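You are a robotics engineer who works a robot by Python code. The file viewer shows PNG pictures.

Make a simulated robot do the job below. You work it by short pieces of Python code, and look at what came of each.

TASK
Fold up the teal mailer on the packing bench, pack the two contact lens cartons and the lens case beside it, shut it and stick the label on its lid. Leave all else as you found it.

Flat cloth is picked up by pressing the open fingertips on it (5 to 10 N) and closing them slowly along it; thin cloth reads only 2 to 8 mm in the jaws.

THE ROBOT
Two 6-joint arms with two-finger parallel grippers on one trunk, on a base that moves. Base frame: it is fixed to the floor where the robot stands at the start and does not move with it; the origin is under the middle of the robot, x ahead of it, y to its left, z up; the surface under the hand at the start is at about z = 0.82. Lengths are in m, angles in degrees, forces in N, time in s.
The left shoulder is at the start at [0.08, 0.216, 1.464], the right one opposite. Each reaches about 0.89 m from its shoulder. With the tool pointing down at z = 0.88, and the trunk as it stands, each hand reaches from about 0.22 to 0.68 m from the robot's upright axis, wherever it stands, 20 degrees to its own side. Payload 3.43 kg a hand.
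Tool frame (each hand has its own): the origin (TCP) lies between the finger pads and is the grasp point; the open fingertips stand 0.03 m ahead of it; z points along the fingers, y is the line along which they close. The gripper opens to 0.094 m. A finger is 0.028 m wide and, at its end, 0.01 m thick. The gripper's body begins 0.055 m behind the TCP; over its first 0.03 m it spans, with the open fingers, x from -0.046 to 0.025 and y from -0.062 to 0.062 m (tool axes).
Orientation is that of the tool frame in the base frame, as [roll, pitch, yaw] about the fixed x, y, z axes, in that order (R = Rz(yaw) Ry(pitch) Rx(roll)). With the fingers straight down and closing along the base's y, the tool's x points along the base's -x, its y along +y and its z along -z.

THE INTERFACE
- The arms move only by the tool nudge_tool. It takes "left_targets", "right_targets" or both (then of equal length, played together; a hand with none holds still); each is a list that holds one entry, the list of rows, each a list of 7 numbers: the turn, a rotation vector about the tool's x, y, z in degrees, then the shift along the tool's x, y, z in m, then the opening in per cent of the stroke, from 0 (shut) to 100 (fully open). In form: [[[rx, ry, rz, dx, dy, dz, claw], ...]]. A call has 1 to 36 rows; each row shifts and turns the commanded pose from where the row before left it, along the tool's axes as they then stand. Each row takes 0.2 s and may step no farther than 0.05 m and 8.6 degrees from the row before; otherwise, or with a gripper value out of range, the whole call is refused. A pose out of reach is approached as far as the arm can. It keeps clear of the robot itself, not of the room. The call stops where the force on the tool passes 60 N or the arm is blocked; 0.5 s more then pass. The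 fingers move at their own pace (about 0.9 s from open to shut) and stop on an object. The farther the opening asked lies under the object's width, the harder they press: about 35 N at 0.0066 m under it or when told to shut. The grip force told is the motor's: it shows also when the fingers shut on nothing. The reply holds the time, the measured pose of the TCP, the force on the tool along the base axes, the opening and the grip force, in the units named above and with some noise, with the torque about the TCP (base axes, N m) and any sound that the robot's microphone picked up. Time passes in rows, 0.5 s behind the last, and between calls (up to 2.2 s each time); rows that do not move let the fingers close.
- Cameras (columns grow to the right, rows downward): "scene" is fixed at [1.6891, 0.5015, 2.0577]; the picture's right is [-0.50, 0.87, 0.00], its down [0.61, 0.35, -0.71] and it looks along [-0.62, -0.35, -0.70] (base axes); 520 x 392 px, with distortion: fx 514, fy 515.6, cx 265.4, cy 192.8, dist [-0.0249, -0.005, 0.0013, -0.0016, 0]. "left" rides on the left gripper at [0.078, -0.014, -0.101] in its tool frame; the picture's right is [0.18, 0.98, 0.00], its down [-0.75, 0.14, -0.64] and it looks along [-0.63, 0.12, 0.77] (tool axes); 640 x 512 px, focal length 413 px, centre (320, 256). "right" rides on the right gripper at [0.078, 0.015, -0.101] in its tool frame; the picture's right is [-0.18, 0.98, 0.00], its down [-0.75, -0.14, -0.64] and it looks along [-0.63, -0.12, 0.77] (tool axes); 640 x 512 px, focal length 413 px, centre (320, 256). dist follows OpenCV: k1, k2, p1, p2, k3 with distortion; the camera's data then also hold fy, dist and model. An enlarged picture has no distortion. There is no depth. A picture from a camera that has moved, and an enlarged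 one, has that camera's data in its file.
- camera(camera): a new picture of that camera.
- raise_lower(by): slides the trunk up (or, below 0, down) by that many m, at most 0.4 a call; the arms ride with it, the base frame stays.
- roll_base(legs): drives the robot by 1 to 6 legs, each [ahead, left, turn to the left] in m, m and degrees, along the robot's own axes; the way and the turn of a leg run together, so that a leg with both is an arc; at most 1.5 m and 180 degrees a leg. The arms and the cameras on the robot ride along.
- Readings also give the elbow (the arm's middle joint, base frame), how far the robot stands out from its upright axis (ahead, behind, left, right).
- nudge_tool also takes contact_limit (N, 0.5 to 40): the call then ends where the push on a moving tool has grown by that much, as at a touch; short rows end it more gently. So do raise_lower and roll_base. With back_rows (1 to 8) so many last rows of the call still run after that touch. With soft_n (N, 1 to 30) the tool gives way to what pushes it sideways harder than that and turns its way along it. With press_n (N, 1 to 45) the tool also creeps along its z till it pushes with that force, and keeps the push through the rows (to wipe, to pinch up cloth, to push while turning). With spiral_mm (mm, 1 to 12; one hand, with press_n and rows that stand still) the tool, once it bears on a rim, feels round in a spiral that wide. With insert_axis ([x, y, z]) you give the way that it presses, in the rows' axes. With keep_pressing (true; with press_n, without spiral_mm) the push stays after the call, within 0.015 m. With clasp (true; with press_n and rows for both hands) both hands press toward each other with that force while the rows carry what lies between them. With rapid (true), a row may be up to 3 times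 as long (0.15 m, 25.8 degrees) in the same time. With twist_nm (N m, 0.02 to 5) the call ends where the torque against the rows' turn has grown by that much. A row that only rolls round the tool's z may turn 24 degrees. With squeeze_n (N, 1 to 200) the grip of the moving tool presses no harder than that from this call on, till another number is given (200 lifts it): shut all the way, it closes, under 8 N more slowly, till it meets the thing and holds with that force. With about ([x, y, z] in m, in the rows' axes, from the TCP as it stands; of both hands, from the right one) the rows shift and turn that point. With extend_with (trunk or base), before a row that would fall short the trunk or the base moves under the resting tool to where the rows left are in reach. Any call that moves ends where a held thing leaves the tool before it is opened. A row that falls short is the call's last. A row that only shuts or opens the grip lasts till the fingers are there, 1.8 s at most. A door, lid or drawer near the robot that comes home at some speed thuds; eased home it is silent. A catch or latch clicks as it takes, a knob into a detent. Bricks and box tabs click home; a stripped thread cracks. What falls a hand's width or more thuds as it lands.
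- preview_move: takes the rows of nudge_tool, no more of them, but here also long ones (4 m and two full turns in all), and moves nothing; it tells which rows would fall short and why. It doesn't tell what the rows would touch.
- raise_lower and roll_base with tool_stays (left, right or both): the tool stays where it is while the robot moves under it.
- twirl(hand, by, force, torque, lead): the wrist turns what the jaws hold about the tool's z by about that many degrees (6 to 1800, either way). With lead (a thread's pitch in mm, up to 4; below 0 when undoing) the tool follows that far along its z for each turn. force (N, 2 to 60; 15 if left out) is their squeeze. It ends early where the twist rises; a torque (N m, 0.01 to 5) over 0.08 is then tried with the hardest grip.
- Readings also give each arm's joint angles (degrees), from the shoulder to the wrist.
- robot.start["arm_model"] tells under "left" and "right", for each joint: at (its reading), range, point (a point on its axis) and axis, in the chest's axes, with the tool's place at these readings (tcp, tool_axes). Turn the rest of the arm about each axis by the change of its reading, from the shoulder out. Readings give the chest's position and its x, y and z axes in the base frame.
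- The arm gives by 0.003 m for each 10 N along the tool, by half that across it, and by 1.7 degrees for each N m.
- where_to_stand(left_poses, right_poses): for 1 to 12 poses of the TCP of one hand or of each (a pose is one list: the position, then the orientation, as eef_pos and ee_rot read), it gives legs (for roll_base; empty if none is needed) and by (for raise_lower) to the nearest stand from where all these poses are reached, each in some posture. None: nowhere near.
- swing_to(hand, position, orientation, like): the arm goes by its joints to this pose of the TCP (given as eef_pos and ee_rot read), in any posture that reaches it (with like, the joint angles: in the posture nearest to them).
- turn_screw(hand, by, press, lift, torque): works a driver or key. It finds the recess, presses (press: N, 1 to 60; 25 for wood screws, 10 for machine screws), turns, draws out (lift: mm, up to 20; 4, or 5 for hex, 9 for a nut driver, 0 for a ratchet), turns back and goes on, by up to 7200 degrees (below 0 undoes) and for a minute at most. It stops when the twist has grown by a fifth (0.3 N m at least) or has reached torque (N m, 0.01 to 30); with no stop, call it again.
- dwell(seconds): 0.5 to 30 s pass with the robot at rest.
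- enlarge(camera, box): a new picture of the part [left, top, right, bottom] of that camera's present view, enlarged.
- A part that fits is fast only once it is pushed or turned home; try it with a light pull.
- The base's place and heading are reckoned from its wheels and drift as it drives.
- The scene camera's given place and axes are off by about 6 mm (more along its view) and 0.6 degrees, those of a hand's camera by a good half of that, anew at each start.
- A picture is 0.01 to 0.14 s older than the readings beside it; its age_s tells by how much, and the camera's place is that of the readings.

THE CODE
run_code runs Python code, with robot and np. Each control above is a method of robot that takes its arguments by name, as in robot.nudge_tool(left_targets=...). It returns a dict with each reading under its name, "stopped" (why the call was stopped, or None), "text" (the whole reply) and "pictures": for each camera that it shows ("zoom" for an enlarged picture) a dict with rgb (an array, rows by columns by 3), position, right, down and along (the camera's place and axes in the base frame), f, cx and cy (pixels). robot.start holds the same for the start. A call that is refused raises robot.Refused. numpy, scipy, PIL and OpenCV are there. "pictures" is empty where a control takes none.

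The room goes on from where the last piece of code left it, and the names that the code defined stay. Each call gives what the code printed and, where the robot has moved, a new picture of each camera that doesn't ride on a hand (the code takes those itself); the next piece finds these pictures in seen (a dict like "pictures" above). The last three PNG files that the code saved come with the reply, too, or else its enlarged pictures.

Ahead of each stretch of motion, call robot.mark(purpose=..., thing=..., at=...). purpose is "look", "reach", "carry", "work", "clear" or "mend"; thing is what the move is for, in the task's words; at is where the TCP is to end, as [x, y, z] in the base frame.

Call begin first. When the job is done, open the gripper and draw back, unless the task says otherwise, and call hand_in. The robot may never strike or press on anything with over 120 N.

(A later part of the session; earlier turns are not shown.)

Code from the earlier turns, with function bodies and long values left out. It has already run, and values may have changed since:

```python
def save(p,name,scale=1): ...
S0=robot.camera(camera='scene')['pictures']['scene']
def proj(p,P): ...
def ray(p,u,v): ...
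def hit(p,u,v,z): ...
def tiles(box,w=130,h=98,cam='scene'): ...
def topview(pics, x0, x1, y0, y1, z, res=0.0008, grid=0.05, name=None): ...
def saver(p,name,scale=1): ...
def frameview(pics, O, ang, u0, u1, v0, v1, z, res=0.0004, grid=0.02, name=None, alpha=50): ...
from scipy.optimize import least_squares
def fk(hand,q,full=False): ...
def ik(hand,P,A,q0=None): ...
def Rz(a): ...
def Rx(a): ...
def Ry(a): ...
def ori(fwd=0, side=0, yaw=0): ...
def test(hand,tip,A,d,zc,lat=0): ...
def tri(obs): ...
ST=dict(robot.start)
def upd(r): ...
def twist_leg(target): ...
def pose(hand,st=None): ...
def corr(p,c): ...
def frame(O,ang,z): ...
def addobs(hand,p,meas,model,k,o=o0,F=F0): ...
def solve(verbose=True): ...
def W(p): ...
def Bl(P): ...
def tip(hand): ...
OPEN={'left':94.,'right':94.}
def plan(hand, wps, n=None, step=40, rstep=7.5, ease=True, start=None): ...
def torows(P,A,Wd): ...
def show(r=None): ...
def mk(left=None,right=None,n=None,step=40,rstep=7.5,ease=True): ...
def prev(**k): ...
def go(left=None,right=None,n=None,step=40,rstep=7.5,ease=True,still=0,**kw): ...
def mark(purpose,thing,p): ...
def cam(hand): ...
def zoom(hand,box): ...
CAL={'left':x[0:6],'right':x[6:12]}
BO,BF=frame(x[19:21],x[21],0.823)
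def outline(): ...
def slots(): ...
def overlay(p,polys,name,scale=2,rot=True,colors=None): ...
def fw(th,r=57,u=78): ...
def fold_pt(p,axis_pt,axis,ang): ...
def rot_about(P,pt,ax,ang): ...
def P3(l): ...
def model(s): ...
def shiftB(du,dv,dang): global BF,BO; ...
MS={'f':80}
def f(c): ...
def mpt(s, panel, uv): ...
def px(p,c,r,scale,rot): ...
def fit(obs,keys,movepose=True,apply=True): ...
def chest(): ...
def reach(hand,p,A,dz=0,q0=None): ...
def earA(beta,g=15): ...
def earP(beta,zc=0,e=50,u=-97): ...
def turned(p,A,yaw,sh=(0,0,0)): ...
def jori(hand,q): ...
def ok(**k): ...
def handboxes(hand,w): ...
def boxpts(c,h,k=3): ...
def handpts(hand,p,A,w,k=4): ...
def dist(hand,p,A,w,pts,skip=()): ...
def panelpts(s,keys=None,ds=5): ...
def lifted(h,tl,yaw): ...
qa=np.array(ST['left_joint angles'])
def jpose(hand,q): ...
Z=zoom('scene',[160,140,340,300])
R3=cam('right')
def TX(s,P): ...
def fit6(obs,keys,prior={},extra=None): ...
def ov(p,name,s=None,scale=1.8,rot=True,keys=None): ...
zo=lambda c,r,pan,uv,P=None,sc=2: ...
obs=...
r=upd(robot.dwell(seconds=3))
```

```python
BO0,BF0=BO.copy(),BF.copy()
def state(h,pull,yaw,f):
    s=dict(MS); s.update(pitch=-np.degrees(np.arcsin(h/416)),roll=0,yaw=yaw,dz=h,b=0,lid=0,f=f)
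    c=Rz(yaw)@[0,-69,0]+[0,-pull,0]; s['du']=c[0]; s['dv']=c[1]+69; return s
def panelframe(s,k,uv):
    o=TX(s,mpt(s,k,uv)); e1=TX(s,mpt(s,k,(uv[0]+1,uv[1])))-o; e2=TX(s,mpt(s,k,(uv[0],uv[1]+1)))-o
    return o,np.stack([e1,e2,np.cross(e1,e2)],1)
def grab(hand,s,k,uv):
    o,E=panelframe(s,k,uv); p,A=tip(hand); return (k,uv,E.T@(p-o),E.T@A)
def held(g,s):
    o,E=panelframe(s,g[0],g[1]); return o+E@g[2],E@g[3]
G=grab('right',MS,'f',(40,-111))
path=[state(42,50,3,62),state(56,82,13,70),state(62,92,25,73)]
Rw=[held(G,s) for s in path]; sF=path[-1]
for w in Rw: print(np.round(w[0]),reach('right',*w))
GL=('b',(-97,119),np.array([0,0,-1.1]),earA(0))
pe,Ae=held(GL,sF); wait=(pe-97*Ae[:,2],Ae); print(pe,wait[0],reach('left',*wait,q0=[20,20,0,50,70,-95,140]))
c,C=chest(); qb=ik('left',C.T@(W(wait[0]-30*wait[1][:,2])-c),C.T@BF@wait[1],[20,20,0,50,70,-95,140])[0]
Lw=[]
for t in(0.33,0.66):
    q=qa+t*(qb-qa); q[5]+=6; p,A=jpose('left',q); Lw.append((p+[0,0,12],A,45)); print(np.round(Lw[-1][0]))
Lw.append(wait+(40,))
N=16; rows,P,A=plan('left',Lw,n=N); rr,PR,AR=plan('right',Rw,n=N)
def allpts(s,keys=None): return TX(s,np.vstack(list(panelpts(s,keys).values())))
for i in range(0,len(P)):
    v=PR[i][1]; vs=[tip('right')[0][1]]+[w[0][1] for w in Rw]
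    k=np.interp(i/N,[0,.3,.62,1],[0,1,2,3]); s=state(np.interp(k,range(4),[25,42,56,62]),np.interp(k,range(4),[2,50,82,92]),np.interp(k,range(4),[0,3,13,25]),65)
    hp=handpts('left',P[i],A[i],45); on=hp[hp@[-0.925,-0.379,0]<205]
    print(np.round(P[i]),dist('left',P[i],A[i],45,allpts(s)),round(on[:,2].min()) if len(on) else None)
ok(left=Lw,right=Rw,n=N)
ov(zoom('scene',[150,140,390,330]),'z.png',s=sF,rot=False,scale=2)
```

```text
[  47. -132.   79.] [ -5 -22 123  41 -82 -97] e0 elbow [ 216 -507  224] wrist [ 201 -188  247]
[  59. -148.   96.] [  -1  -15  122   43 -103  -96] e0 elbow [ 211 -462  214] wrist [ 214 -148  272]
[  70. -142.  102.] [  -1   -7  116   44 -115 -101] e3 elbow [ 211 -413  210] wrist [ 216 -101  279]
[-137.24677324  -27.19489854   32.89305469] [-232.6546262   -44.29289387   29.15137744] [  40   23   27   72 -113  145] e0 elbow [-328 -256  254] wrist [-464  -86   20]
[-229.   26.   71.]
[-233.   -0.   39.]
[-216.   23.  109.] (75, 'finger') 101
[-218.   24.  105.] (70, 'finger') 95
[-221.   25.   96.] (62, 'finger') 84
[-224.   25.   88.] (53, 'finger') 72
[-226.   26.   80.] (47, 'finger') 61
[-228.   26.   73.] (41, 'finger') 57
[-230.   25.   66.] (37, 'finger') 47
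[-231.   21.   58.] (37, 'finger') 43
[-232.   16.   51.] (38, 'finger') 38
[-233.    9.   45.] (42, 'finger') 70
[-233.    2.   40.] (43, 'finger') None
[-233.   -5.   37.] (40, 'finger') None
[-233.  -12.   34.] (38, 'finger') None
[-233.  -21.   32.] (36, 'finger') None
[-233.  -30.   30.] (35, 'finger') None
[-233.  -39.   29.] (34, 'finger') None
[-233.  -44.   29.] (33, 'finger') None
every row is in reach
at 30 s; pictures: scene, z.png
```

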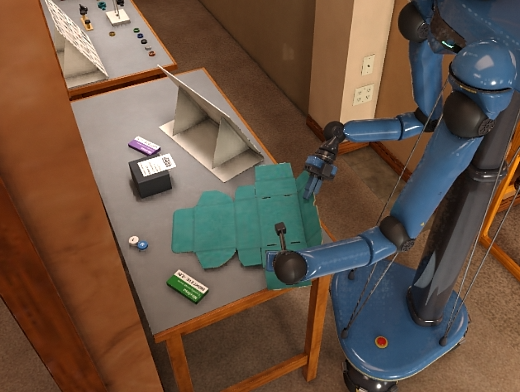

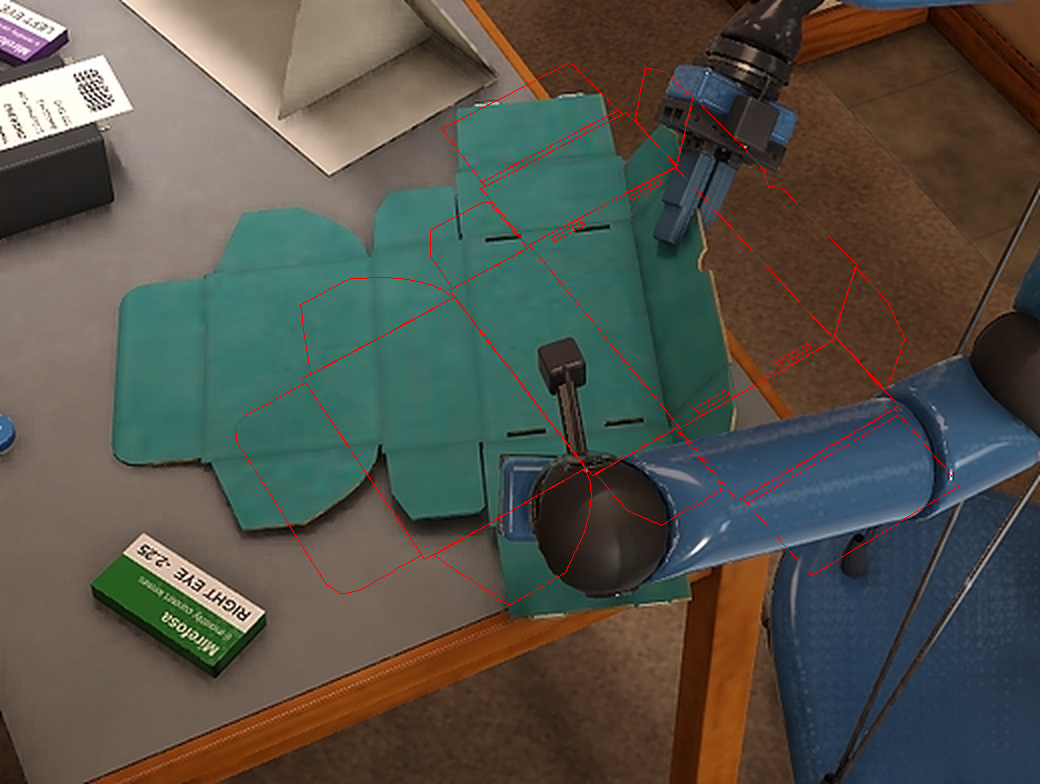

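```python
path=[state(45,50,3,60),state(63,82,13,64),state(72,90,25,65)]
Rw=[held(G,s) for s in path]; sF=path[-1]
pe,Ae=held(GL,sF); wait=(pe-97*Ae[:,2],Ae); Lw[-1]=wait+(30,); Lw[1]=(Lw[1][0]+[0,0,6],Lw[1][1],40)
print(reach('right',*Rw[-1]),reach('left',*wait,q0=[20,20,0,50,70,-95,140]))
if ok(left=Lw,right=Rw,n=N):
    mark('carry','teal mailer',Rw[-1][0])
    go(left=Lw,right=Rw,n=N); MS.update(sF)
    L3=cam('left'); ov(L3,'l.png'); Z=zoom('scene',[190,150,400,310]); ov(Z,'z.png',rot=False,scale=2)
```

```text
[   1   -9  120   45 -113 -106] e0 elbow [ 210 -429  211] wrist [ 227 -119  286] [  40   21   30   74 -113  148] e0 elbow [-323 -261  250] wrist [-463  -85   23]
every row is in reach
time: 34.2 | left joints allow a turn about the tool's z of: [320.0, -20.0] | right joints allow a turn about the tool's z of: [270.0, -60.0] | stopped: None
  left tip [-233.1  -45.2   33.1] z [0.983 0.18  0.043] y [-0.073  0.163  0.984] w 34.3 grip 0.0 F [ 0.5 -0.5  0.2] T [ 0.01 -0.01 -0.02]
  right tip [  70.  -143.1  111.5] z [-0.661 -0.105 -0.743] y [ 0.412 -0.878 -0.243] w 6.8 grip 34.7 F [-0.2  0.8 -0.9] T [-0.02 -0.05 -0.01]
at 34 s; pictures: scene, l.png, z.png
```

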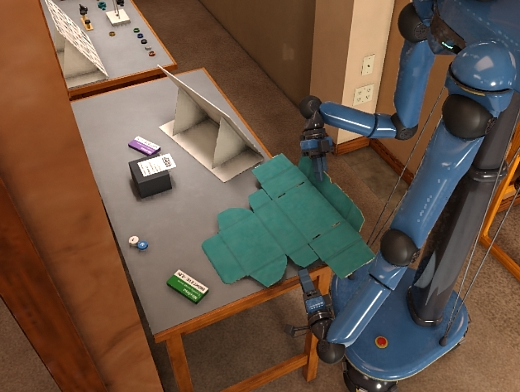

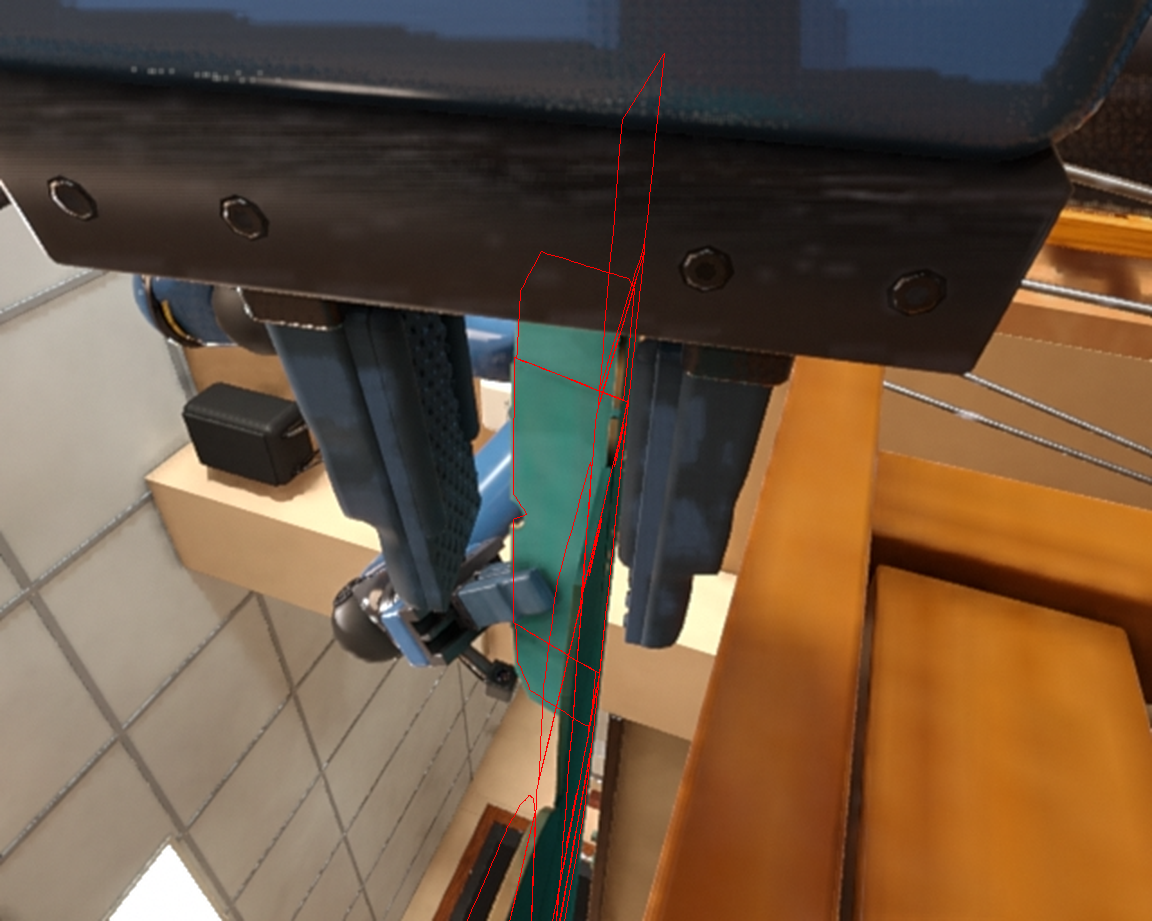

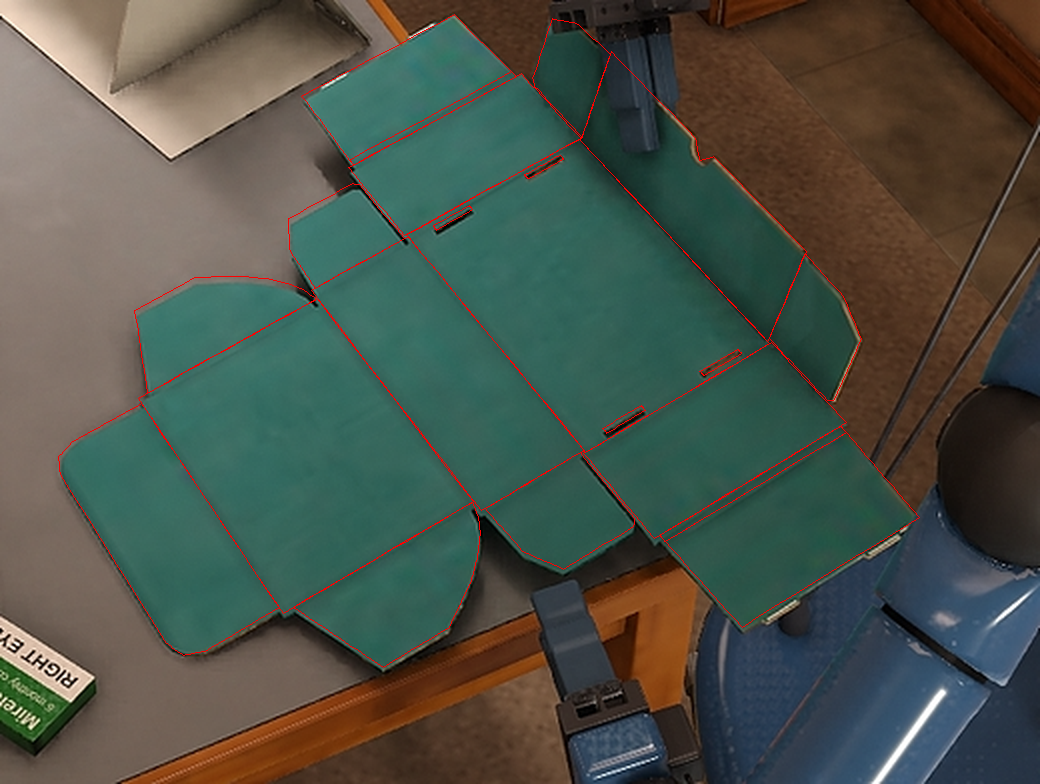

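```python
mark('reach','teal mailer back wall',pe)
go(left=[(pe+[0,0,-2]-2*Ae[:,2],Ae,24)],step=25)
r=upd(robot.nudge_tool(left_targets=[[[0,0,0,0,0,0,0]]])); OPEN['left']=0; show(r)
L3=cam('left'); ov(L3,'l.png'); Z=zoom('scene',[250,220,350,300]); ov(Z,'z.png',rot=False,scale=2)
```

```text
time: 36.0 | left joints allow a turn about the tool's z of: [330.0, -10.0] | stopped: None
  left tip [-137.6  -24.3   35.8] z [0.984 0.172 0.041] y [-0.068  0.154  0.986] w 24.3 grip 0.1 F [-0.3  0.1  0.3] T [-0.04  0.    0.  ]
  right tip [  70.2 -143.1  111.5] z [-0.661 -0.106 -0.743] y [ 0.413 -0.878 -0.243] w 6.8 grip 34.9 F [ 0.1 -0.2  0.2] T [-0.03 -0.03 -0.01]
time: 36.5 | left joints allow a turn about the tool's z of: [330.0, -10.0] | stopped: None
  left tip [-137.6  -24.3   35.5] z [0.984 0.174 0.041] y [-0.069  0.156  0.985] w 6.2 grip 35.1 F [-0.6 -0.2  0.1] T [0. 0. 0.]
  right tip [  70.  -143.1  111.5] z [-0.661 -0.106 -0.743] y [ 0.413 -0.878 -0.243] w 6.8 grip 35.0 F [-0.9  0.5 -0.5] T [-0.05 -0.   -0.03]
at 37 s; pictures: scene, l.png, z.png
```

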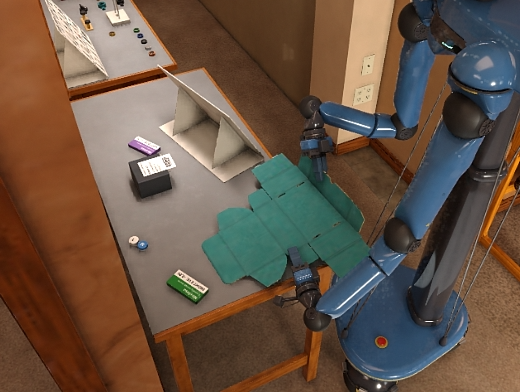

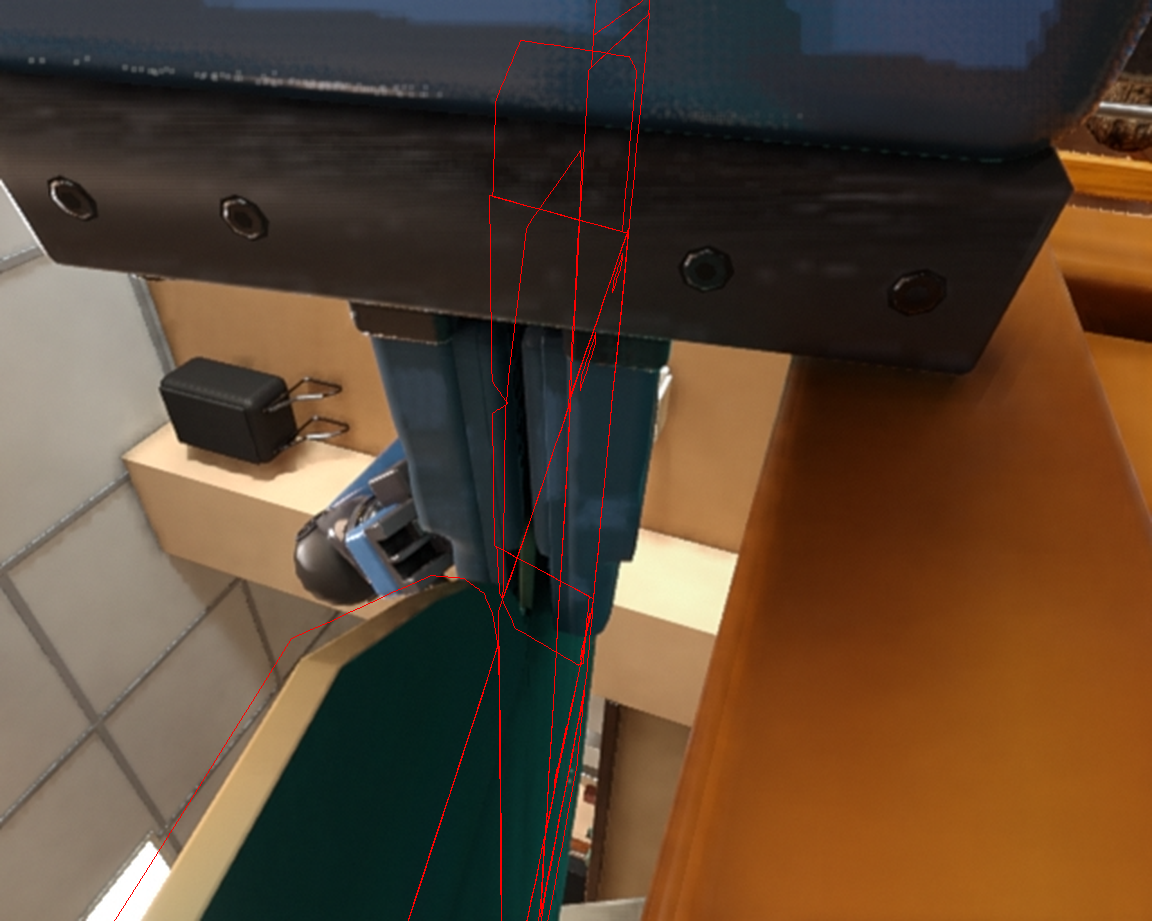

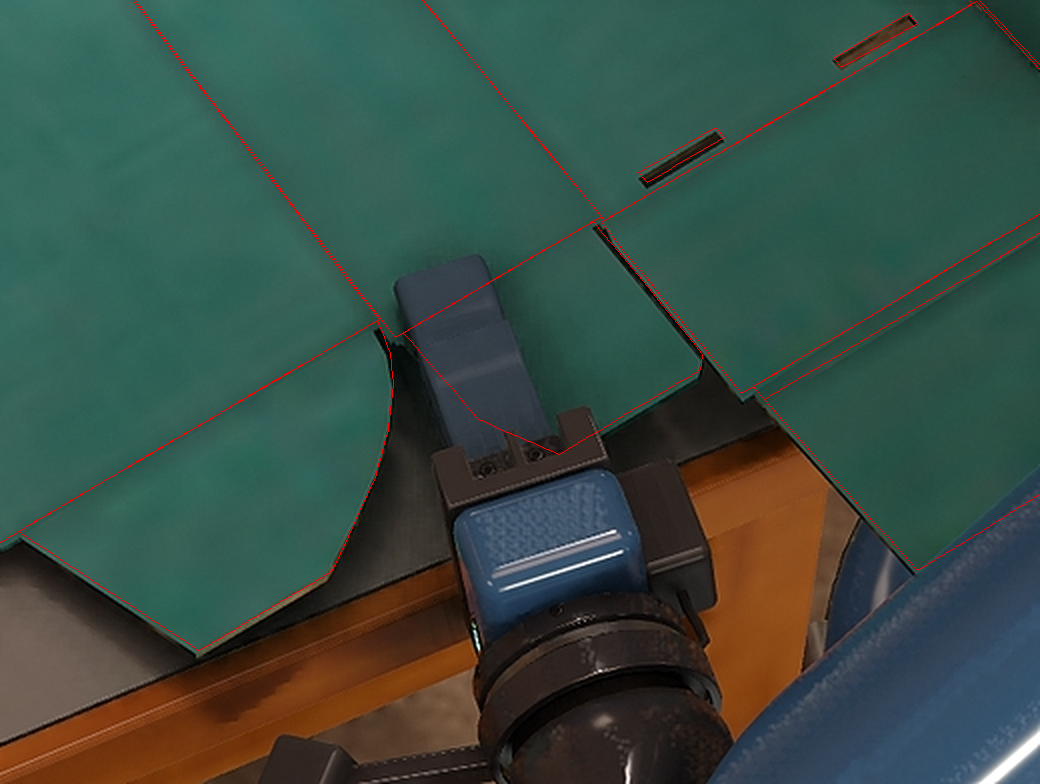

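```python
Zs=zoom('scene',[190,150,400,310])
MS['b']=1.0; MS['pitch']-=1.0
GL=grab('left',MS,'b',(-97,119)); print(GL[2]); GL=(GL[0],GL[1],np.array([GL[2][0],GL[2][1],-1.1]),GL[3]); print(np.round(GL[3],3))
# bench outline in this frame
tb=[Bl(p) for p in (hit(corr(S0,CAL['scene']),347.6,258.0,0.8205),hit(corr(S0,CAL['scene']),154.5,336.5,0.8205),hit(corr(S0,CAL['scene']),204.8,67.5,0.8205))]
print(np.round(tb))
TC=W(tb[0]); Tb=W(tb[1])-TC; Tb/=np.linalg.norm(Tb); Ta=np.array([Tb[1],-Tb[0],0])
def tab(pts):
    Pw=BO+np.atleast_2d(pts)@BF.T/1000-TC; return np.stack([Pw@Ta,Pw@Tb,Pw[:,2]-0.8205+TC[2]],1)*1000
def tclear(pts):
    t=tab(pts); return round(np.max(np.stack([-t[:,0],-t[:,1],t[:,2]]),0).min())
def bstate(beta,zc,yaw,cu,cv):
    al=min(beta,np.degrees(np.arcsin(zc/138))); s=dict(MS); s.update(pitch=al,roll=0,yaw=yaw,b=beta-al,lid=0,f=70,du=0,dv=0,dz=0)
    d=np.array([cu,cv,zc])-TX(s,[0,69,0]); s.update(du=d[0],dv=d[1],dz=d[2]); return s
print(TX(MS,[0,69,0]))
SP_=[bstate(0,64,24,-30,-22),bstate(14,66,18,-20,8),bstate(28,62,10,-10,35),bstate(60,32,2,0,52),bstate(95,16,-4,5,57),bstate(120,16,-4,5,57),bstate(137.5,18,-4,5,57)]
Lw=[held(GL,s) for s in SP_]
rows,P,A=plan('left',Lw,step=25,rstep=7)
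print(len(rows),[tclear(handpts('left',p,a,7)) for p,a in zip(P,A)])
for s,w in zip(SP_,Lw): print(round(s['b']),reach('left',*w,q0=[20,20,0,50,70,-95,100]),dist('left',*w,7,allpts(s,['sl','il','wl'])))
pr,Ar=tip('right')
Rw=[(pr-8*Ar[:,2],Ar,36),(pr-60*Ar[:,2]+[0,-5,-5],Rx(10)@Ar,44),((215,-190,130),Rz(40)@ori(30),44)]
print([dist('right',*Rw[-1][:2],44,allpts(s)) for s in SP_])
ok(right=Rw); ok(left=Lw,step=25,rstep=7)
```

```text
[ 0.05389384  2.25515631 -1.18156713]
[[ 0.261  0.003  0.965]
 [ 0.965 -0.003 -0.261]
 [ 0.002  1.    -0.004]]
[[-156. -194.   -2.]
 [-372.  376.   -2.]
 [ 981.  238.   -2.]]
[-28.09557831 -29.74883789  45.74693758]
23 [1, 2, 4, 12, 19, 25, 30, 34, 36, 38, 41, 45, 49, 50, 49, 50, 49, 45, 42, 39, 30, 22, 13, 9]
0 [  26    9   58   84 -104  156] e0 elbow [-259 -304  221] wrist [-372  -50   64] (9, 'finger')
0 [  21   17   53   81 -104  145] e0 elbow [-267 -256  238] wrist [-362   13   93] (9, 'finger')
1 [  17   29   38   76 -104  127] e0 elbow [-274 -190  274] wrist [-346   78  115] (9, 'finger')
47 [  14   31   38   71 -101   95] e0 elbow [-266 -178  281] wrist [-326   98  130] (9, 'finger')
88 [ 14  23  50  71 -99  65] e0 elbow [-257 -218  254] wrist [-319   70  129] (9, 'finger')
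113 [ 16  15  60  75 -96  42] e0 elbow [-251 -266  232] wrist [-322   23  115] (9, 'finger')
130 [ 17  12  61  78 -94  23] e0 elbow [-248 -286  225] wrist [-324   -4   95] (-1, 'body')
[(78, 'finger'), (89, 'finger'), (121, 'finger'), (117, 'finger'), (116, 'finger'), (116, 'finger'), (103, 'finger')]
right hand would fall short: row 2, 11, 12, 13, 14 (row 2: joint 5 at its end (1 is at the shoulder); short by 0.034 m and 6.0 degrees; no clear posture reaches the last pose from here; it does with the base -0.071 m ahead and 0.071 to the left; it does with the tool turned by [4.0, 14.0, 0.0] degrees about the base axes; with extend_with the robot looks for a place from which the rows are in reach)
every row is in reach
at 37 s; pictures: scene, 129_zoom.png
```

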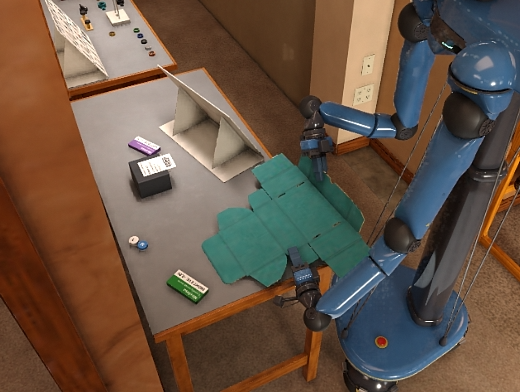

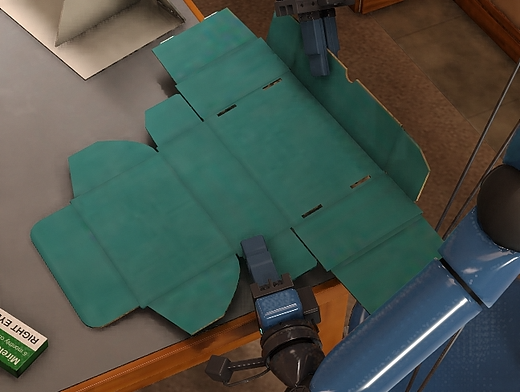

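```python
SP_=[bstate(-4,58,25,-33,-30),bstate(5,67,23,-29,-18)]+SP_[1:]
Lw=[held(GL,s) for s in SP_]
A1=Rz(25)@Rx(14)@Rz(-25)@Ar
for cand in [[(pr-6*Ar[:,2],Rz(25)@Rx(5)@Rz(-25)@Ar,40),(pr+[48,0,45],A1,44),((185,-130,150),Rz(50)@ori(48),44)],
             [(pr-6*Ar[:,2],Rz(25)@Rx(5)@Rz(-25)@Ar,40),(pr+[48,0,45],A1,44),((175,-125,150),Rx(40)@ori(0,-25,60),44)]]:
    print([reach('right',w[0],w[1],q0=ST['right_joint angles']) for w in cand])
    print([dist('right',*cand[-1][:2],44,allpts(s)) for s in SP_])
    rows,P,A=plan('right',cand); print([dist('right',p,a,40,allpts(MS))[0] for p,a in zip(P,A)])
    ok(right=cand)
```

```text
['[   3  -11  122   47 -111 -110] e0 elbow [ 208 -440  210] wrist [ 236 -131  286]', '[  15  -13  128   53 -115 -119] e5 elbow [ 198 -448  211] wrist [ 288 -159  313]', '[ 31 -24 135  48 -99 -70] e0 elbow [ 149 -501  226] wrist [ 319 -242  307]']
[(33, 'finger'), (39, 'finger'), (60, 'finger'), (101, 'finger'), (93, 'finger'), (92, 'finger'), (67, 'finger'), (44, 'finger')]
[17, 18, 17, 17, 14, 14, 16, 16, 21, 25, 28, 29, 29, 29]
right hand would fall short: row 3, 9, 10, 11, 12, 13 (row 3: joint 5 at its end (1 is at the shoulder); short by 0.013 m and 1.0 degrees; no clear posture reaches the last pose from here; it does with the base 0.0 m ahead and 0.1 to the left; it does with the tool turned by [1.0, 15.0, 0.0] degrees about the base axes; with extend_with the robot looks for a place from which the rows are in reach)
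['[   3  -11  122   47 -111 -110] e0 elbow [ 208 -440  210] wrist [ 236 -131  286]', '[  15  -13  128   53 -115 -119] e5 elbow [ 198 -448  211] wrist [ 288 -159  313]', '[ 22 -31 140  39 -84 -88] e0 elbow [ 149 -547  243] wrist [ 274 -262  313]']
[(26, 'finger'), (32, 'finger'), (53, 'finger'), (91, 'finger'), (82, 'finger'), (80, 'finger'), (56, 'finger'), (37, 'finger')]
[17, 18, 17, 17, 15, 17, 18, 20, 22, 24, 24, 24]
right hand would fall short: row 3, 8, 9, 10, 11 (row 3: joint 5 at its end (1 is at the shoulder); short by 0.012 m and 1.0 degrees; no clear posture reaches the last pose from here; it does with the base -0.071 m ahead and 0.071 to the left; it does with the tool turned by [-9.0, 6.0, -11.0] degrees about the base axes; with extend_with the robot looks for a place from which the rows are in reach)
at 37 s; pictures: scene
```

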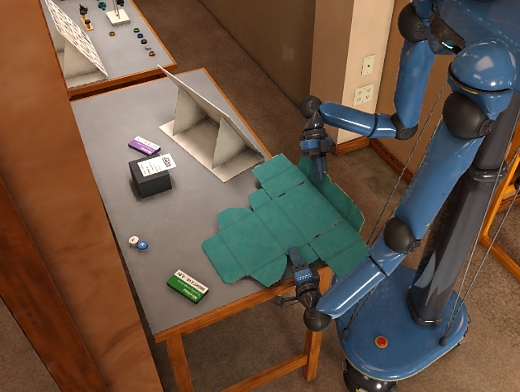

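```python
def rl(a,b=0): return Rz(25)@Rx(a)@Ry(b)@Rz(-25)@Ar
best=None
for cand in [[(pr-4*Ar[:,2],rl(6),40),(pr+[45,12,40],rl(22,5),44),((225,-85,165),rl(35,15),44)],
             [(pr-4*Ar[:,2],rl(6),40),(pr+[45,12,40],rl(22,10),44),((225,-75,160),rl(30,25),44)]]:
    print([reach('right',w[0],w[1],q0=ST['right_joint angles']) for w in cand])
    print([dist('right',*cand[-1][:2],44,allpts(s)) for s in SP_])
    rows,P,A=plan('right',cand); print([dist('right',p,a,40,allpts(MS))[0] for p,a in zip(P,A)])
    if ok(right=cand) and best is None: best=cand
```

```text
['[   3  -12  122   47 -110 -111] e0 elbow [ 208 -444  210] wrist [ 236 -134  284]', '[  19  -12  122   60 -113 -126] e0 elbow [ 197 -442  210] wrist [ 308 -152  284]', '[  35    0  102   74 -115 -142] e38 elbow [ 233 -376  210] wrist [ 424 -121  237]']
[(50, 'finger'), (53, 'finger'), (68, 'finger'), (106, 'finger'), (105, 'finger'), (100, 'finger'), (60, 'finger'), (72, 'finger')]
[17, 18, 17, 14, 12, 12, 12, 29, 46]
right hand would fall short: row 5, 6, 7, 8 (row 5: joint 5 at its end (1 is at the shoulder); short by 0.01 m and 2.0 degrees; the last pose is in reach with the trunk moved by -0.45 m; with extend_with the robot looks for a place from which the rows are in reach)
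['[   3  -12  122   47 -110 -111] e0 elbow [ 208 -444  210] wrist [ 236 -134  284]', '[  20  -10  118   64 -115 -126] e0 elbow [ 201 -432  209] wrist [ 318 -141  270]', '[  32    4   92   77 -115 -138] e54 elbow [ 246 -354  214] wrist [426 -90 211]']
[(48, 'finger'), (50, 'finger'), (64, 'finger'), (102, 'finger'), (102, 'finger'), (91, 'finger'), (57, 'finger'), (70, 'finger')]
[17, 18, 17, 14, 12, 12, 9, 24, 44]
right hand would fall short: row 5, 6, 7, 8 (row 5: joint 5 at its end (1 is at the shoulder); short by 0.024 m and 5.0 degrees; the last pose is in reach with the trunk moved by -0.45 m; with extend_with the robot looks for a place from which the rows are in reach)
at 37 s; pictures: scene
```

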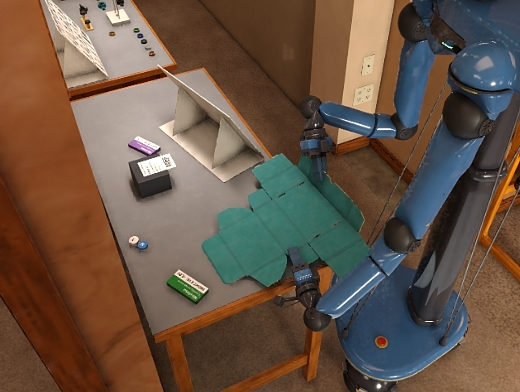

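```python
cand=[(pr-4*Ar[:,2],rl(6),40),(pr+[45,14,40],rl(22,-2),44),((235,-25,155),Rx(42)@ori(0,-18,50),44)]
print([reach('right',w[0],w[1],q0=ST['right_joint angles']) for w in cand])
print([dist('right',*cand[-1][:2],44,allpts(s)) for s in SP_])
rows,P,A=plan('right',cand); print([dist('right',p,a,40,allpts(MS))[0] for p,a in zip(P,A)])
BOARD=np.array([[0.4496,-0.208,0.82],[0.5923,-0.2565,1.084],[0.4556,-0.6496,1.084],[0.313,-0.601,0.82]])+(BO0-[0.7,-0.003,0.823])*[1,1,0]*0.5
def boardpts():
    a,b,c,d=[Bl(p) for p in BOARD]; s,t=np.meshgrid(np.linspace(0,1,40),np.linspace(0,1,40)); s=s.reshape(-1,1); t=t.reshape(-1,1)
    return a+(b-a)*s+(d-a)*t
print('board',dist('right',*cand[-1][:2],44,boardpts()))
from scipy.spatial import cKDTree
kb=cKDTree(boardpts()); print([round(kb.query(allpts(s))[0].min()) for s in SP_])
if ok(right=cand):
    mark('clear','teal mailer front wall',cand[-1][0])
    r=upd(robot.nudge_tool(right_targets=[[[0,0,0,0,0,0,34]]])); OPEN['right']=32
    go(right=cand)
    Z=zoom('scene',[190,150,400,310]); ov(Z,'z.png',rot=False,scale=2)
```

```text
['[   3  -12  122   47 -110 -111] e0 elbow [ 208 -444  210] wrist [ 236 -134  284]', '[  17  -14  127   54 -110 -126] e0 elbow [ 194 -456  212] wrist [ 292 -165  302]', '[ 21 -14 130  32 -84 -73] e0 elbow [ 192 -452  212] wrist [ 308 -175  321]']
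[(55, 'finger'), (63, 'finger'), (78, 'finger'), (113, 'finger'), (115, 'finger'), (79, 'finger'), (43, 'finger'), (59, 'finger')]
[17, 18, 16, 12, 11, 12, 11, 8, 10, 12, 19, 32, 44, 51]
board (98, 'finger')
[77, 71, 60, 52, 49, 50, 50, 50]
every row is in reach
time: 40.4 | right joints allow a turn about the tool's z of: [240.0, -100.0] | stopped: None
  left tip [-137.7  -24.1   35.5] z [0.984 0.175 0.04 ] y [-0.067  0.151  0.986] w 6.2 grip 35.3 F [0.5 0.7 0.1] T [0.1  0.08 0.02]
  right tip [236.  -24.2 158. ] z [-0.309  0.638 -0.705] y [-0.612 -0.701 -0.366] w 43.8 grip 0.1 F [1.  0.6 0.6] T [-0.03  0.03  0.  ]
at 40 s; pictures: scene, z.png
```

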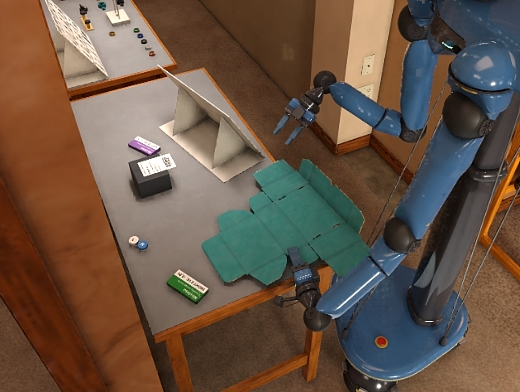

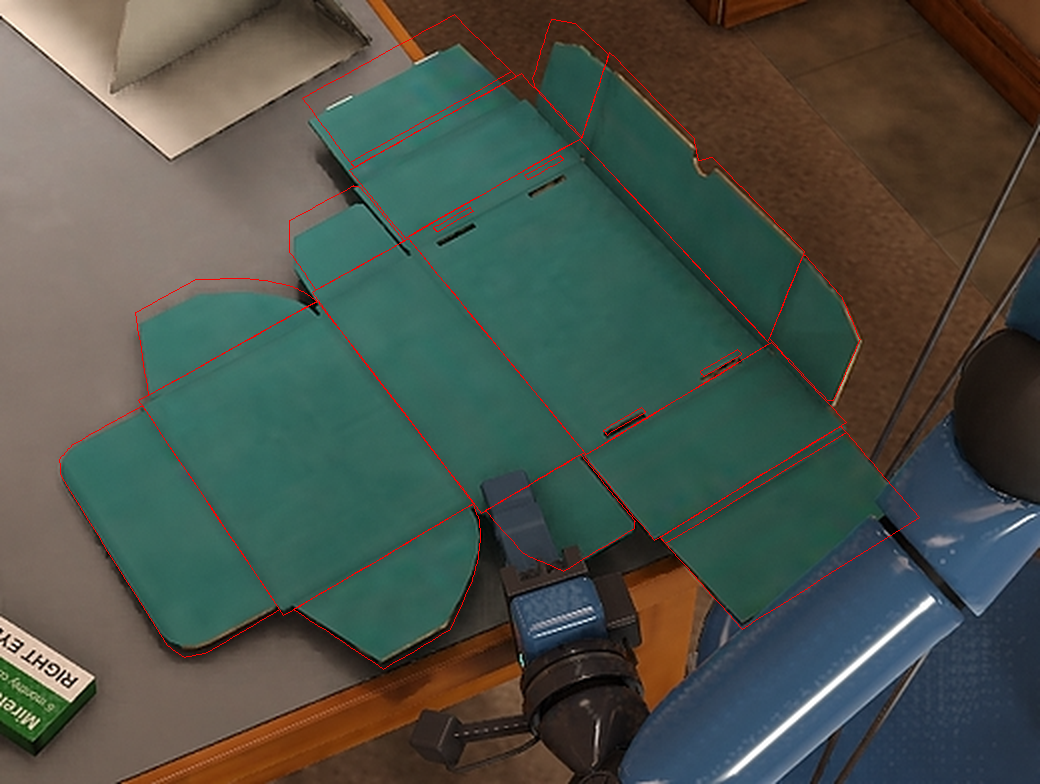

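```python
mark('work','teal mailer back wall',Lw[5][0])
go(left=Lw[:6],step=22,rstep=6.5); MS.update(SP_[5])
Z=zoom('scene',[190,130,400,290]); ov(Z,'z.png',rot=False,scale=2); R3=cam('right'); ov(R3,'r.png')
```

```text
time: 44.5 | left joints allow a turn about the tool's z of: [230.0, -100.0] | stopped: None
  left tip [-91.6  59.9  69.8] z [ 0.966 -0.037 -0.257] y [-0.061 -0.994 -0.085] w 6.2 grip 34.9 F [-0.2  0.4  1.6] T [-0.24  0.08 -0.02]
  right tip [236.1 -24.1 157.8] z [-0.31   0.637 -0.705] y [-0.611 -0.702 -0.366] w 43.8 grip 0.0 F [-0.2  0.4 -0.6] T [ 0.01  0.01 -0.04]
at 45 s; pictures: scene, z.png, r.png
```

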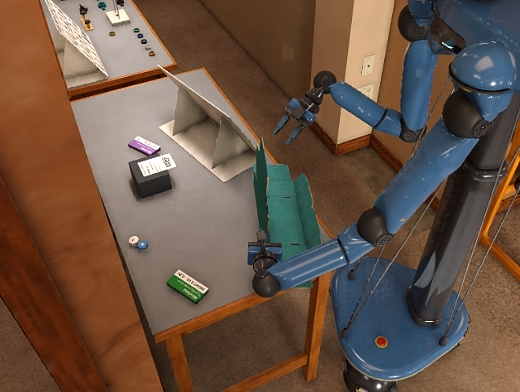

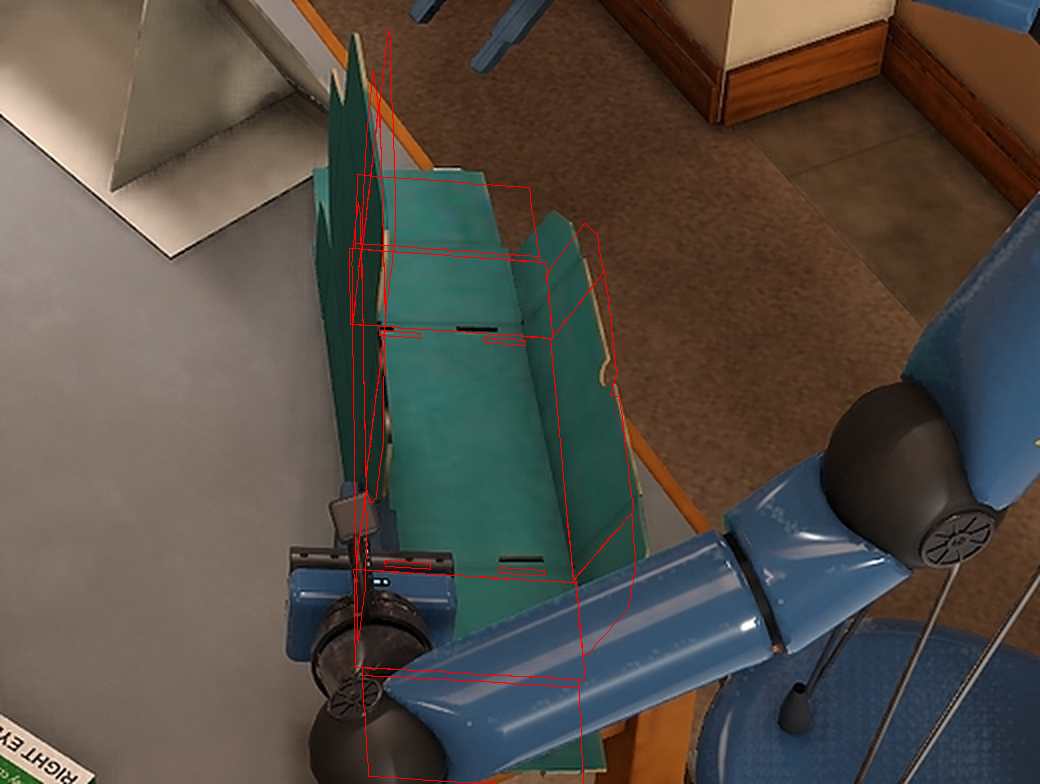

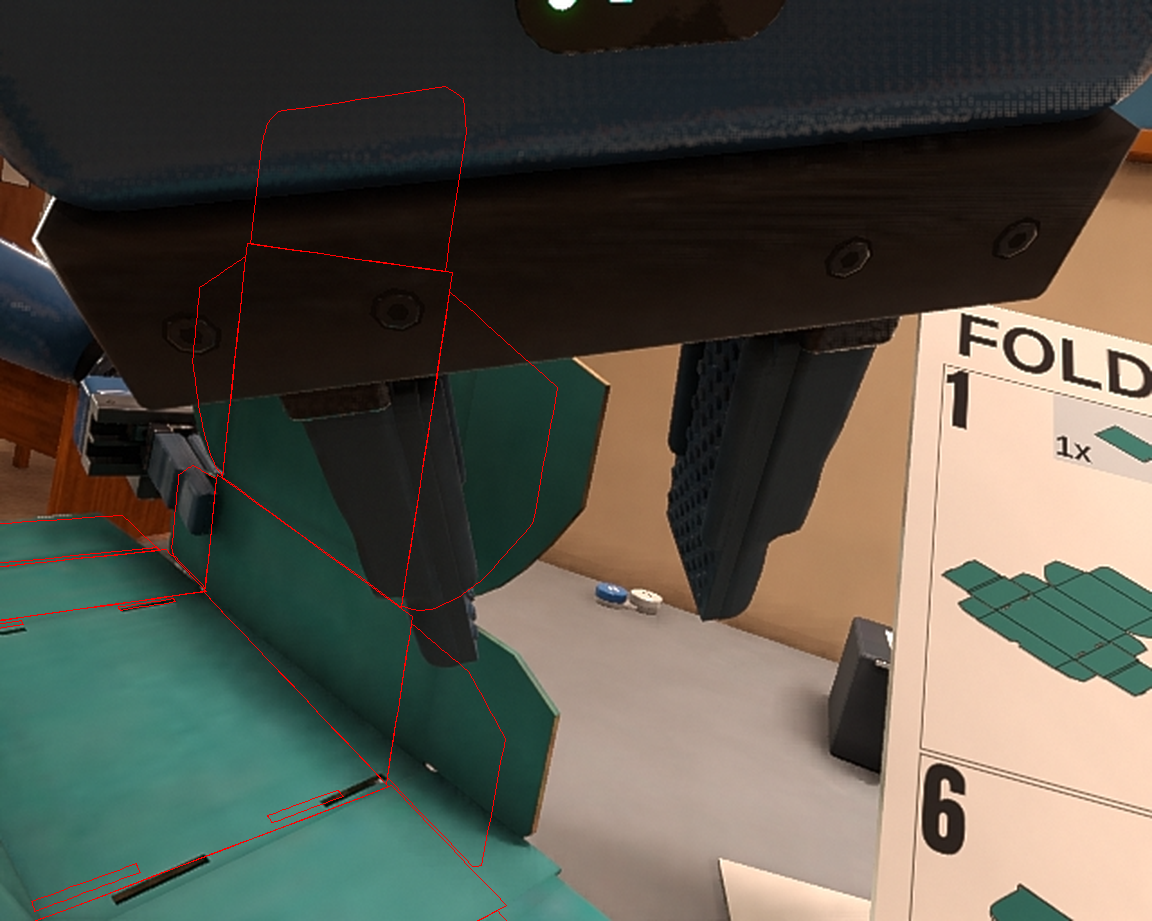

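```python
ro=lambda c,r,pan,uv,P=None,sc=1.8:((P or R3),px((P or R3),c,r,sc,1),pan,uv)
obs=[zo(477,329,'base',(102,-36.4)),zo(521,559,'base',(-102,-36.4)),zo(484,172,'ir',(263.3,-63.4)),zo(314,169,'ir',(263.3,63.4)),zo(355,34,'wr',(164.5,248)),zo(612,384,'f',(-10,-143)),zo(605,358,'f',(10,-143)),zo(555,211,'efr',(170.2,-126)),
ro(160,879,'base',(102,-36.4)),ro(353,790,'base',(102,36.4)),ro(606,386,'wr',(164.5,248)),ro(556,714,'ebr',(170.2,126)),ro(146,605,'base',(-102,36.4)),ro(581,510,'wr',(164.5,202))]
fit6(obs,['du','dv','dz','pitch','roll','yaw','b','lid','f'])
ov(Z,'z.png',rot=False,scale=2); ov(R3,'r.png'); print(TX(MS,[0,69,0]),TX(MS,[100,-69,0]),TX(MS,[-100,-69,0]))
g2=grab('left',MS,'b',(-97,119)); print(np.round(g2[2],1),np.round(g2[3],3))
```

```text
{'du': 12.7, 'dv': -2.7, 'dz': -2.2, 'pitch': 11.7, 'roll': 0.1, 'yaw': 1.1, 'b': 87.5, 'lid': -2.3, 'f': 69.8} res [ 0.7 -0.9  0.2 -3.5 -0.1  3.7  1.6 -4.5 -0.8 13.3  0.3 -2.8  1.4 -0.2
 -0.6 -0.3 -0.5 -5.  -1.5 -0.3  0.5  4.2 -0.4  0.1 -2.7  3.6  0.2  1.1]
[10.11989993 63.4674191  25.7135155 ] [112.63783436 -69.72998931  -2.43827862] [-87.32475574 -73.57370095  -2.00417733]
[-4.8 -6.4 -5.4] [[ 0.248 -0.08   0.965]
 [ 0.967  0.074 -0.243]
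 [-0.052  0.994  0.096]]
at 45 s; pictures: z.png, r.png
```

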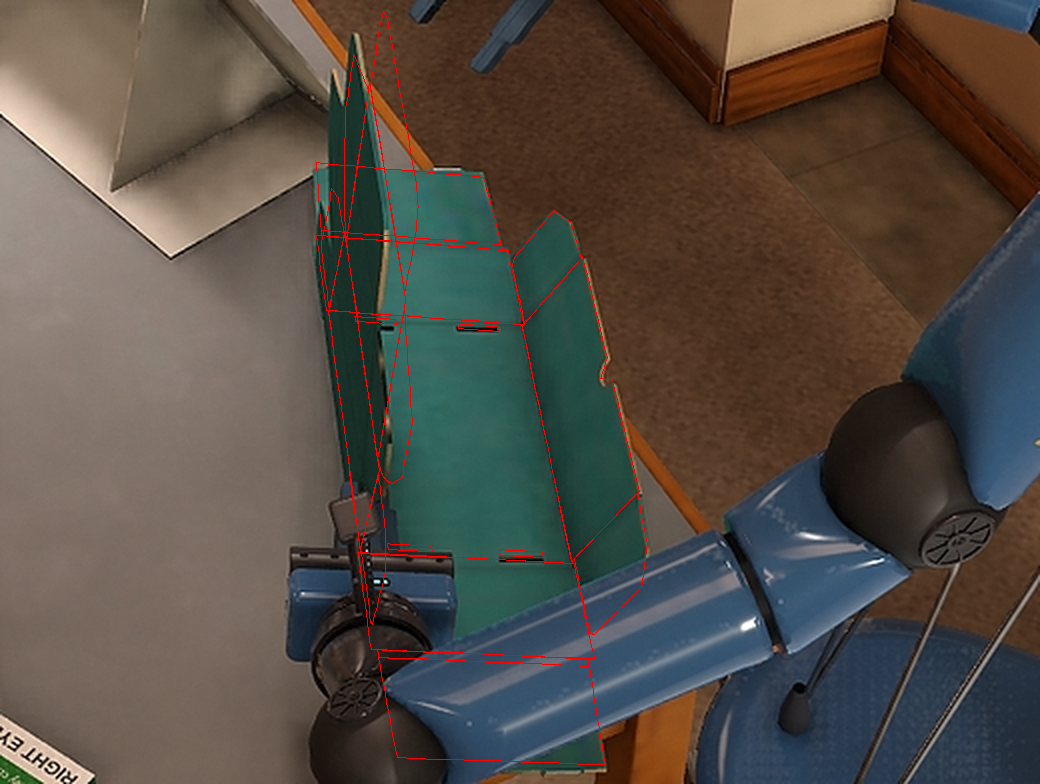

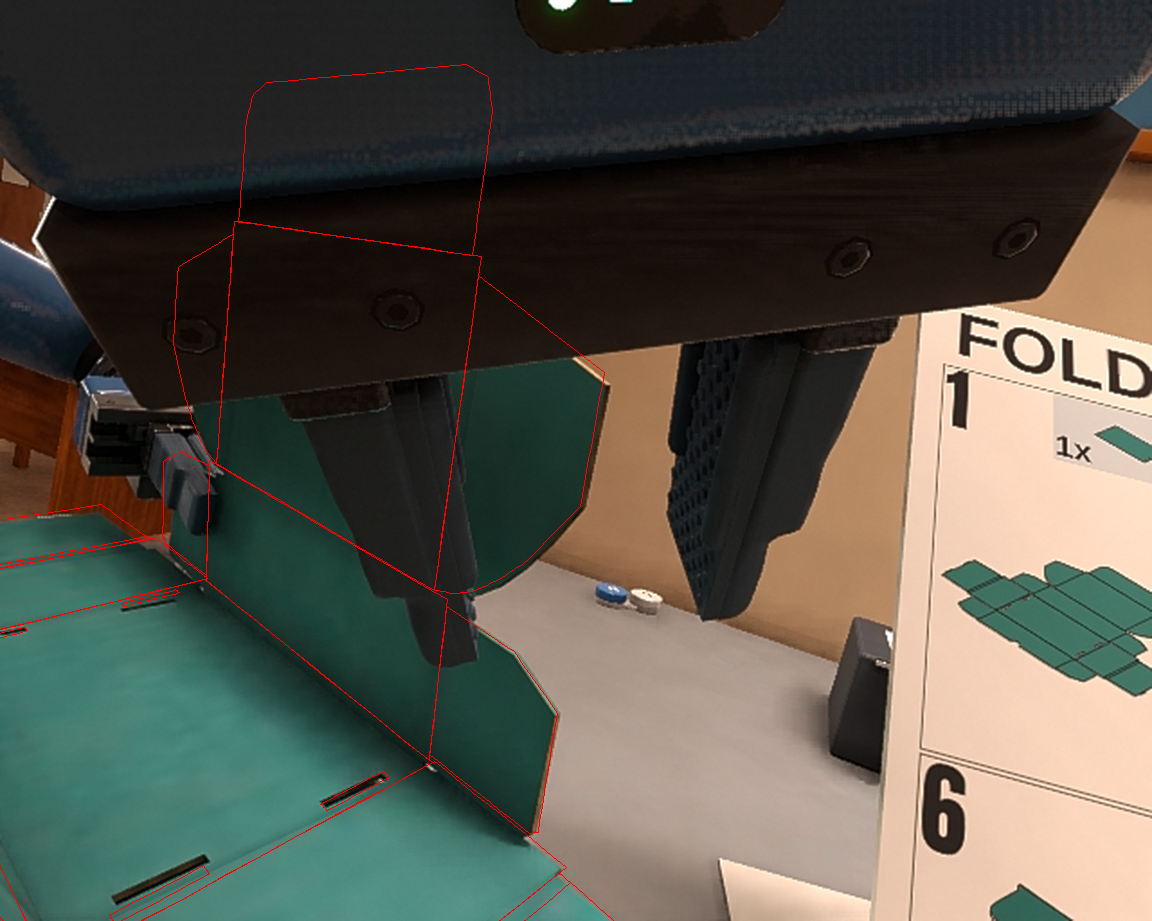

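```python
obs[4]=zo(334,71,'wr',(164.5,248))
fit6(obs,['du','dv','dz','pitch','roll','yaw','b','lid','f'])
ov(Z,'z.png',rot=False,scale=2); print(TX(MS,[0,69,0]),TX(MS,[100,-69,0]),TX(MS,[-100,-69,0]))
g2=grab('left',MS,'b',(-97,119)); print(np.round(g2[2],1),np.round(g2[3],3))
```

```text
{'du': 8.1, 'dv': -2.4, 'dz': 1.1, 'pitch': 6.9, 'roll': -1.0, 'yaw': 1.3, 'b': 87.1, 'lid': 0.3, 'f': 66.1} res [ 0.5  0.7  0.2  1.   0.   0.9 -0.3  0.9  0.1 -1.7  0.  -1.2  1.2  1.
 -0.8 -1.7  0.   0.5  0.5 -0.3 -0.1  0.4  0.4  0.7 -1.2 -1.2 -0.2 -0.4]
[ 5.03229654 65.51652474 17.74150459] [108.08137404 -69.39121239   2.74850332] [-91.84825082 -73.48233294  -0.62904548]
[ 1.2  3.8 -0.1] [[ 0.266 -0.083  0.96 ]
 [ 0.963 -0.014 -0.268]
 [ 0.036  0.996  0.076]]
at 45 s; pictures: z.png
```

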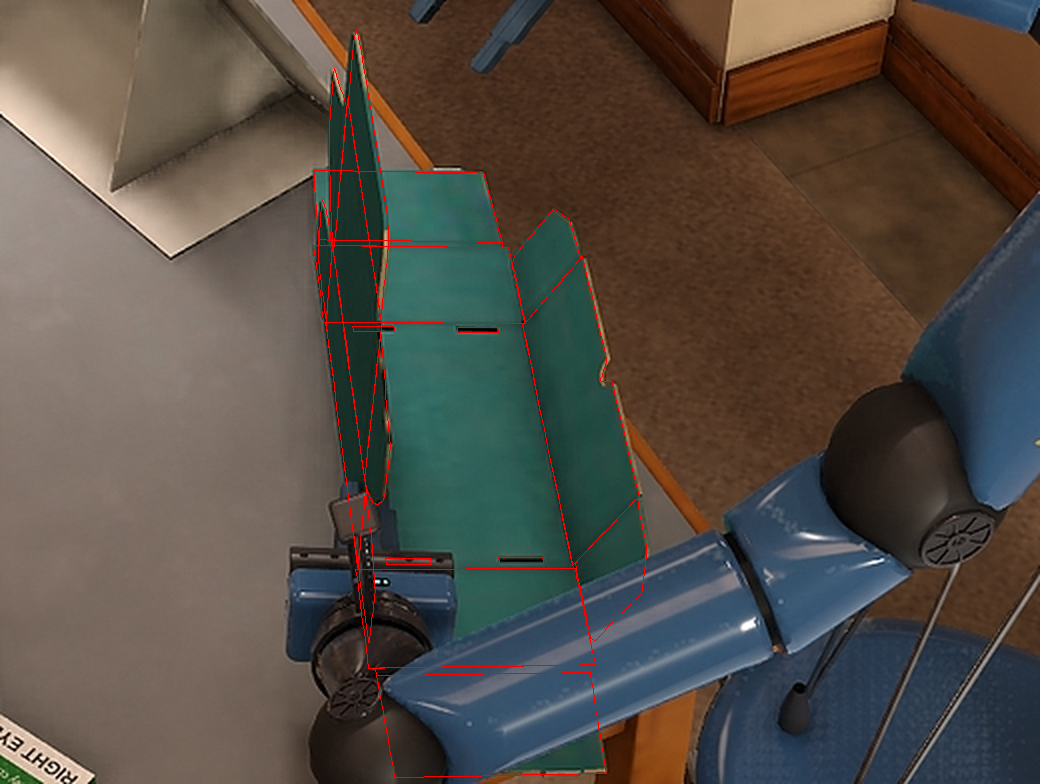

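```python
s1=bstate(120,16,-5,3,55); s2=bstate(141,19,-6,2,52)
mark('work','teal mailer back wall',held(GL,s2)[0])
go(left=[held(GL,s1),held(GL,s2)],step=22,rstep=6.5,still=2); MS.update(s2); MS['f']=66; MS['b']-=2
Z=zoom('scene',[190,130,400,290]); ov(Z,'z.png',rot=False,scale=2); R3=cam('right'); ov(R3,'r.png')
```

```text
time: 46.8 | left joints allow a turn about the tool's z of: [190.0, -150.0] | stopped: None
  left tip [-97.8  22.2  51.7] z [ 0.981  0.101 -0.162] y [-0.064 -0.625 -0.778] w 6.2 grip 34.7 F [0.6 0.8 1.6] T [-0.14  0.2   0.06]
  right tip [236.2 -24.3 157.8] z [-0.31   0.637 -0.705] y [-0.611 -0.702 -0.366] w 43.8 grip 0.0 F [ 0.2 -0.5  0.4] T [ 0.02 -0.   -0.01]
at 47 s; pictures: scene, z.png, r.png
```

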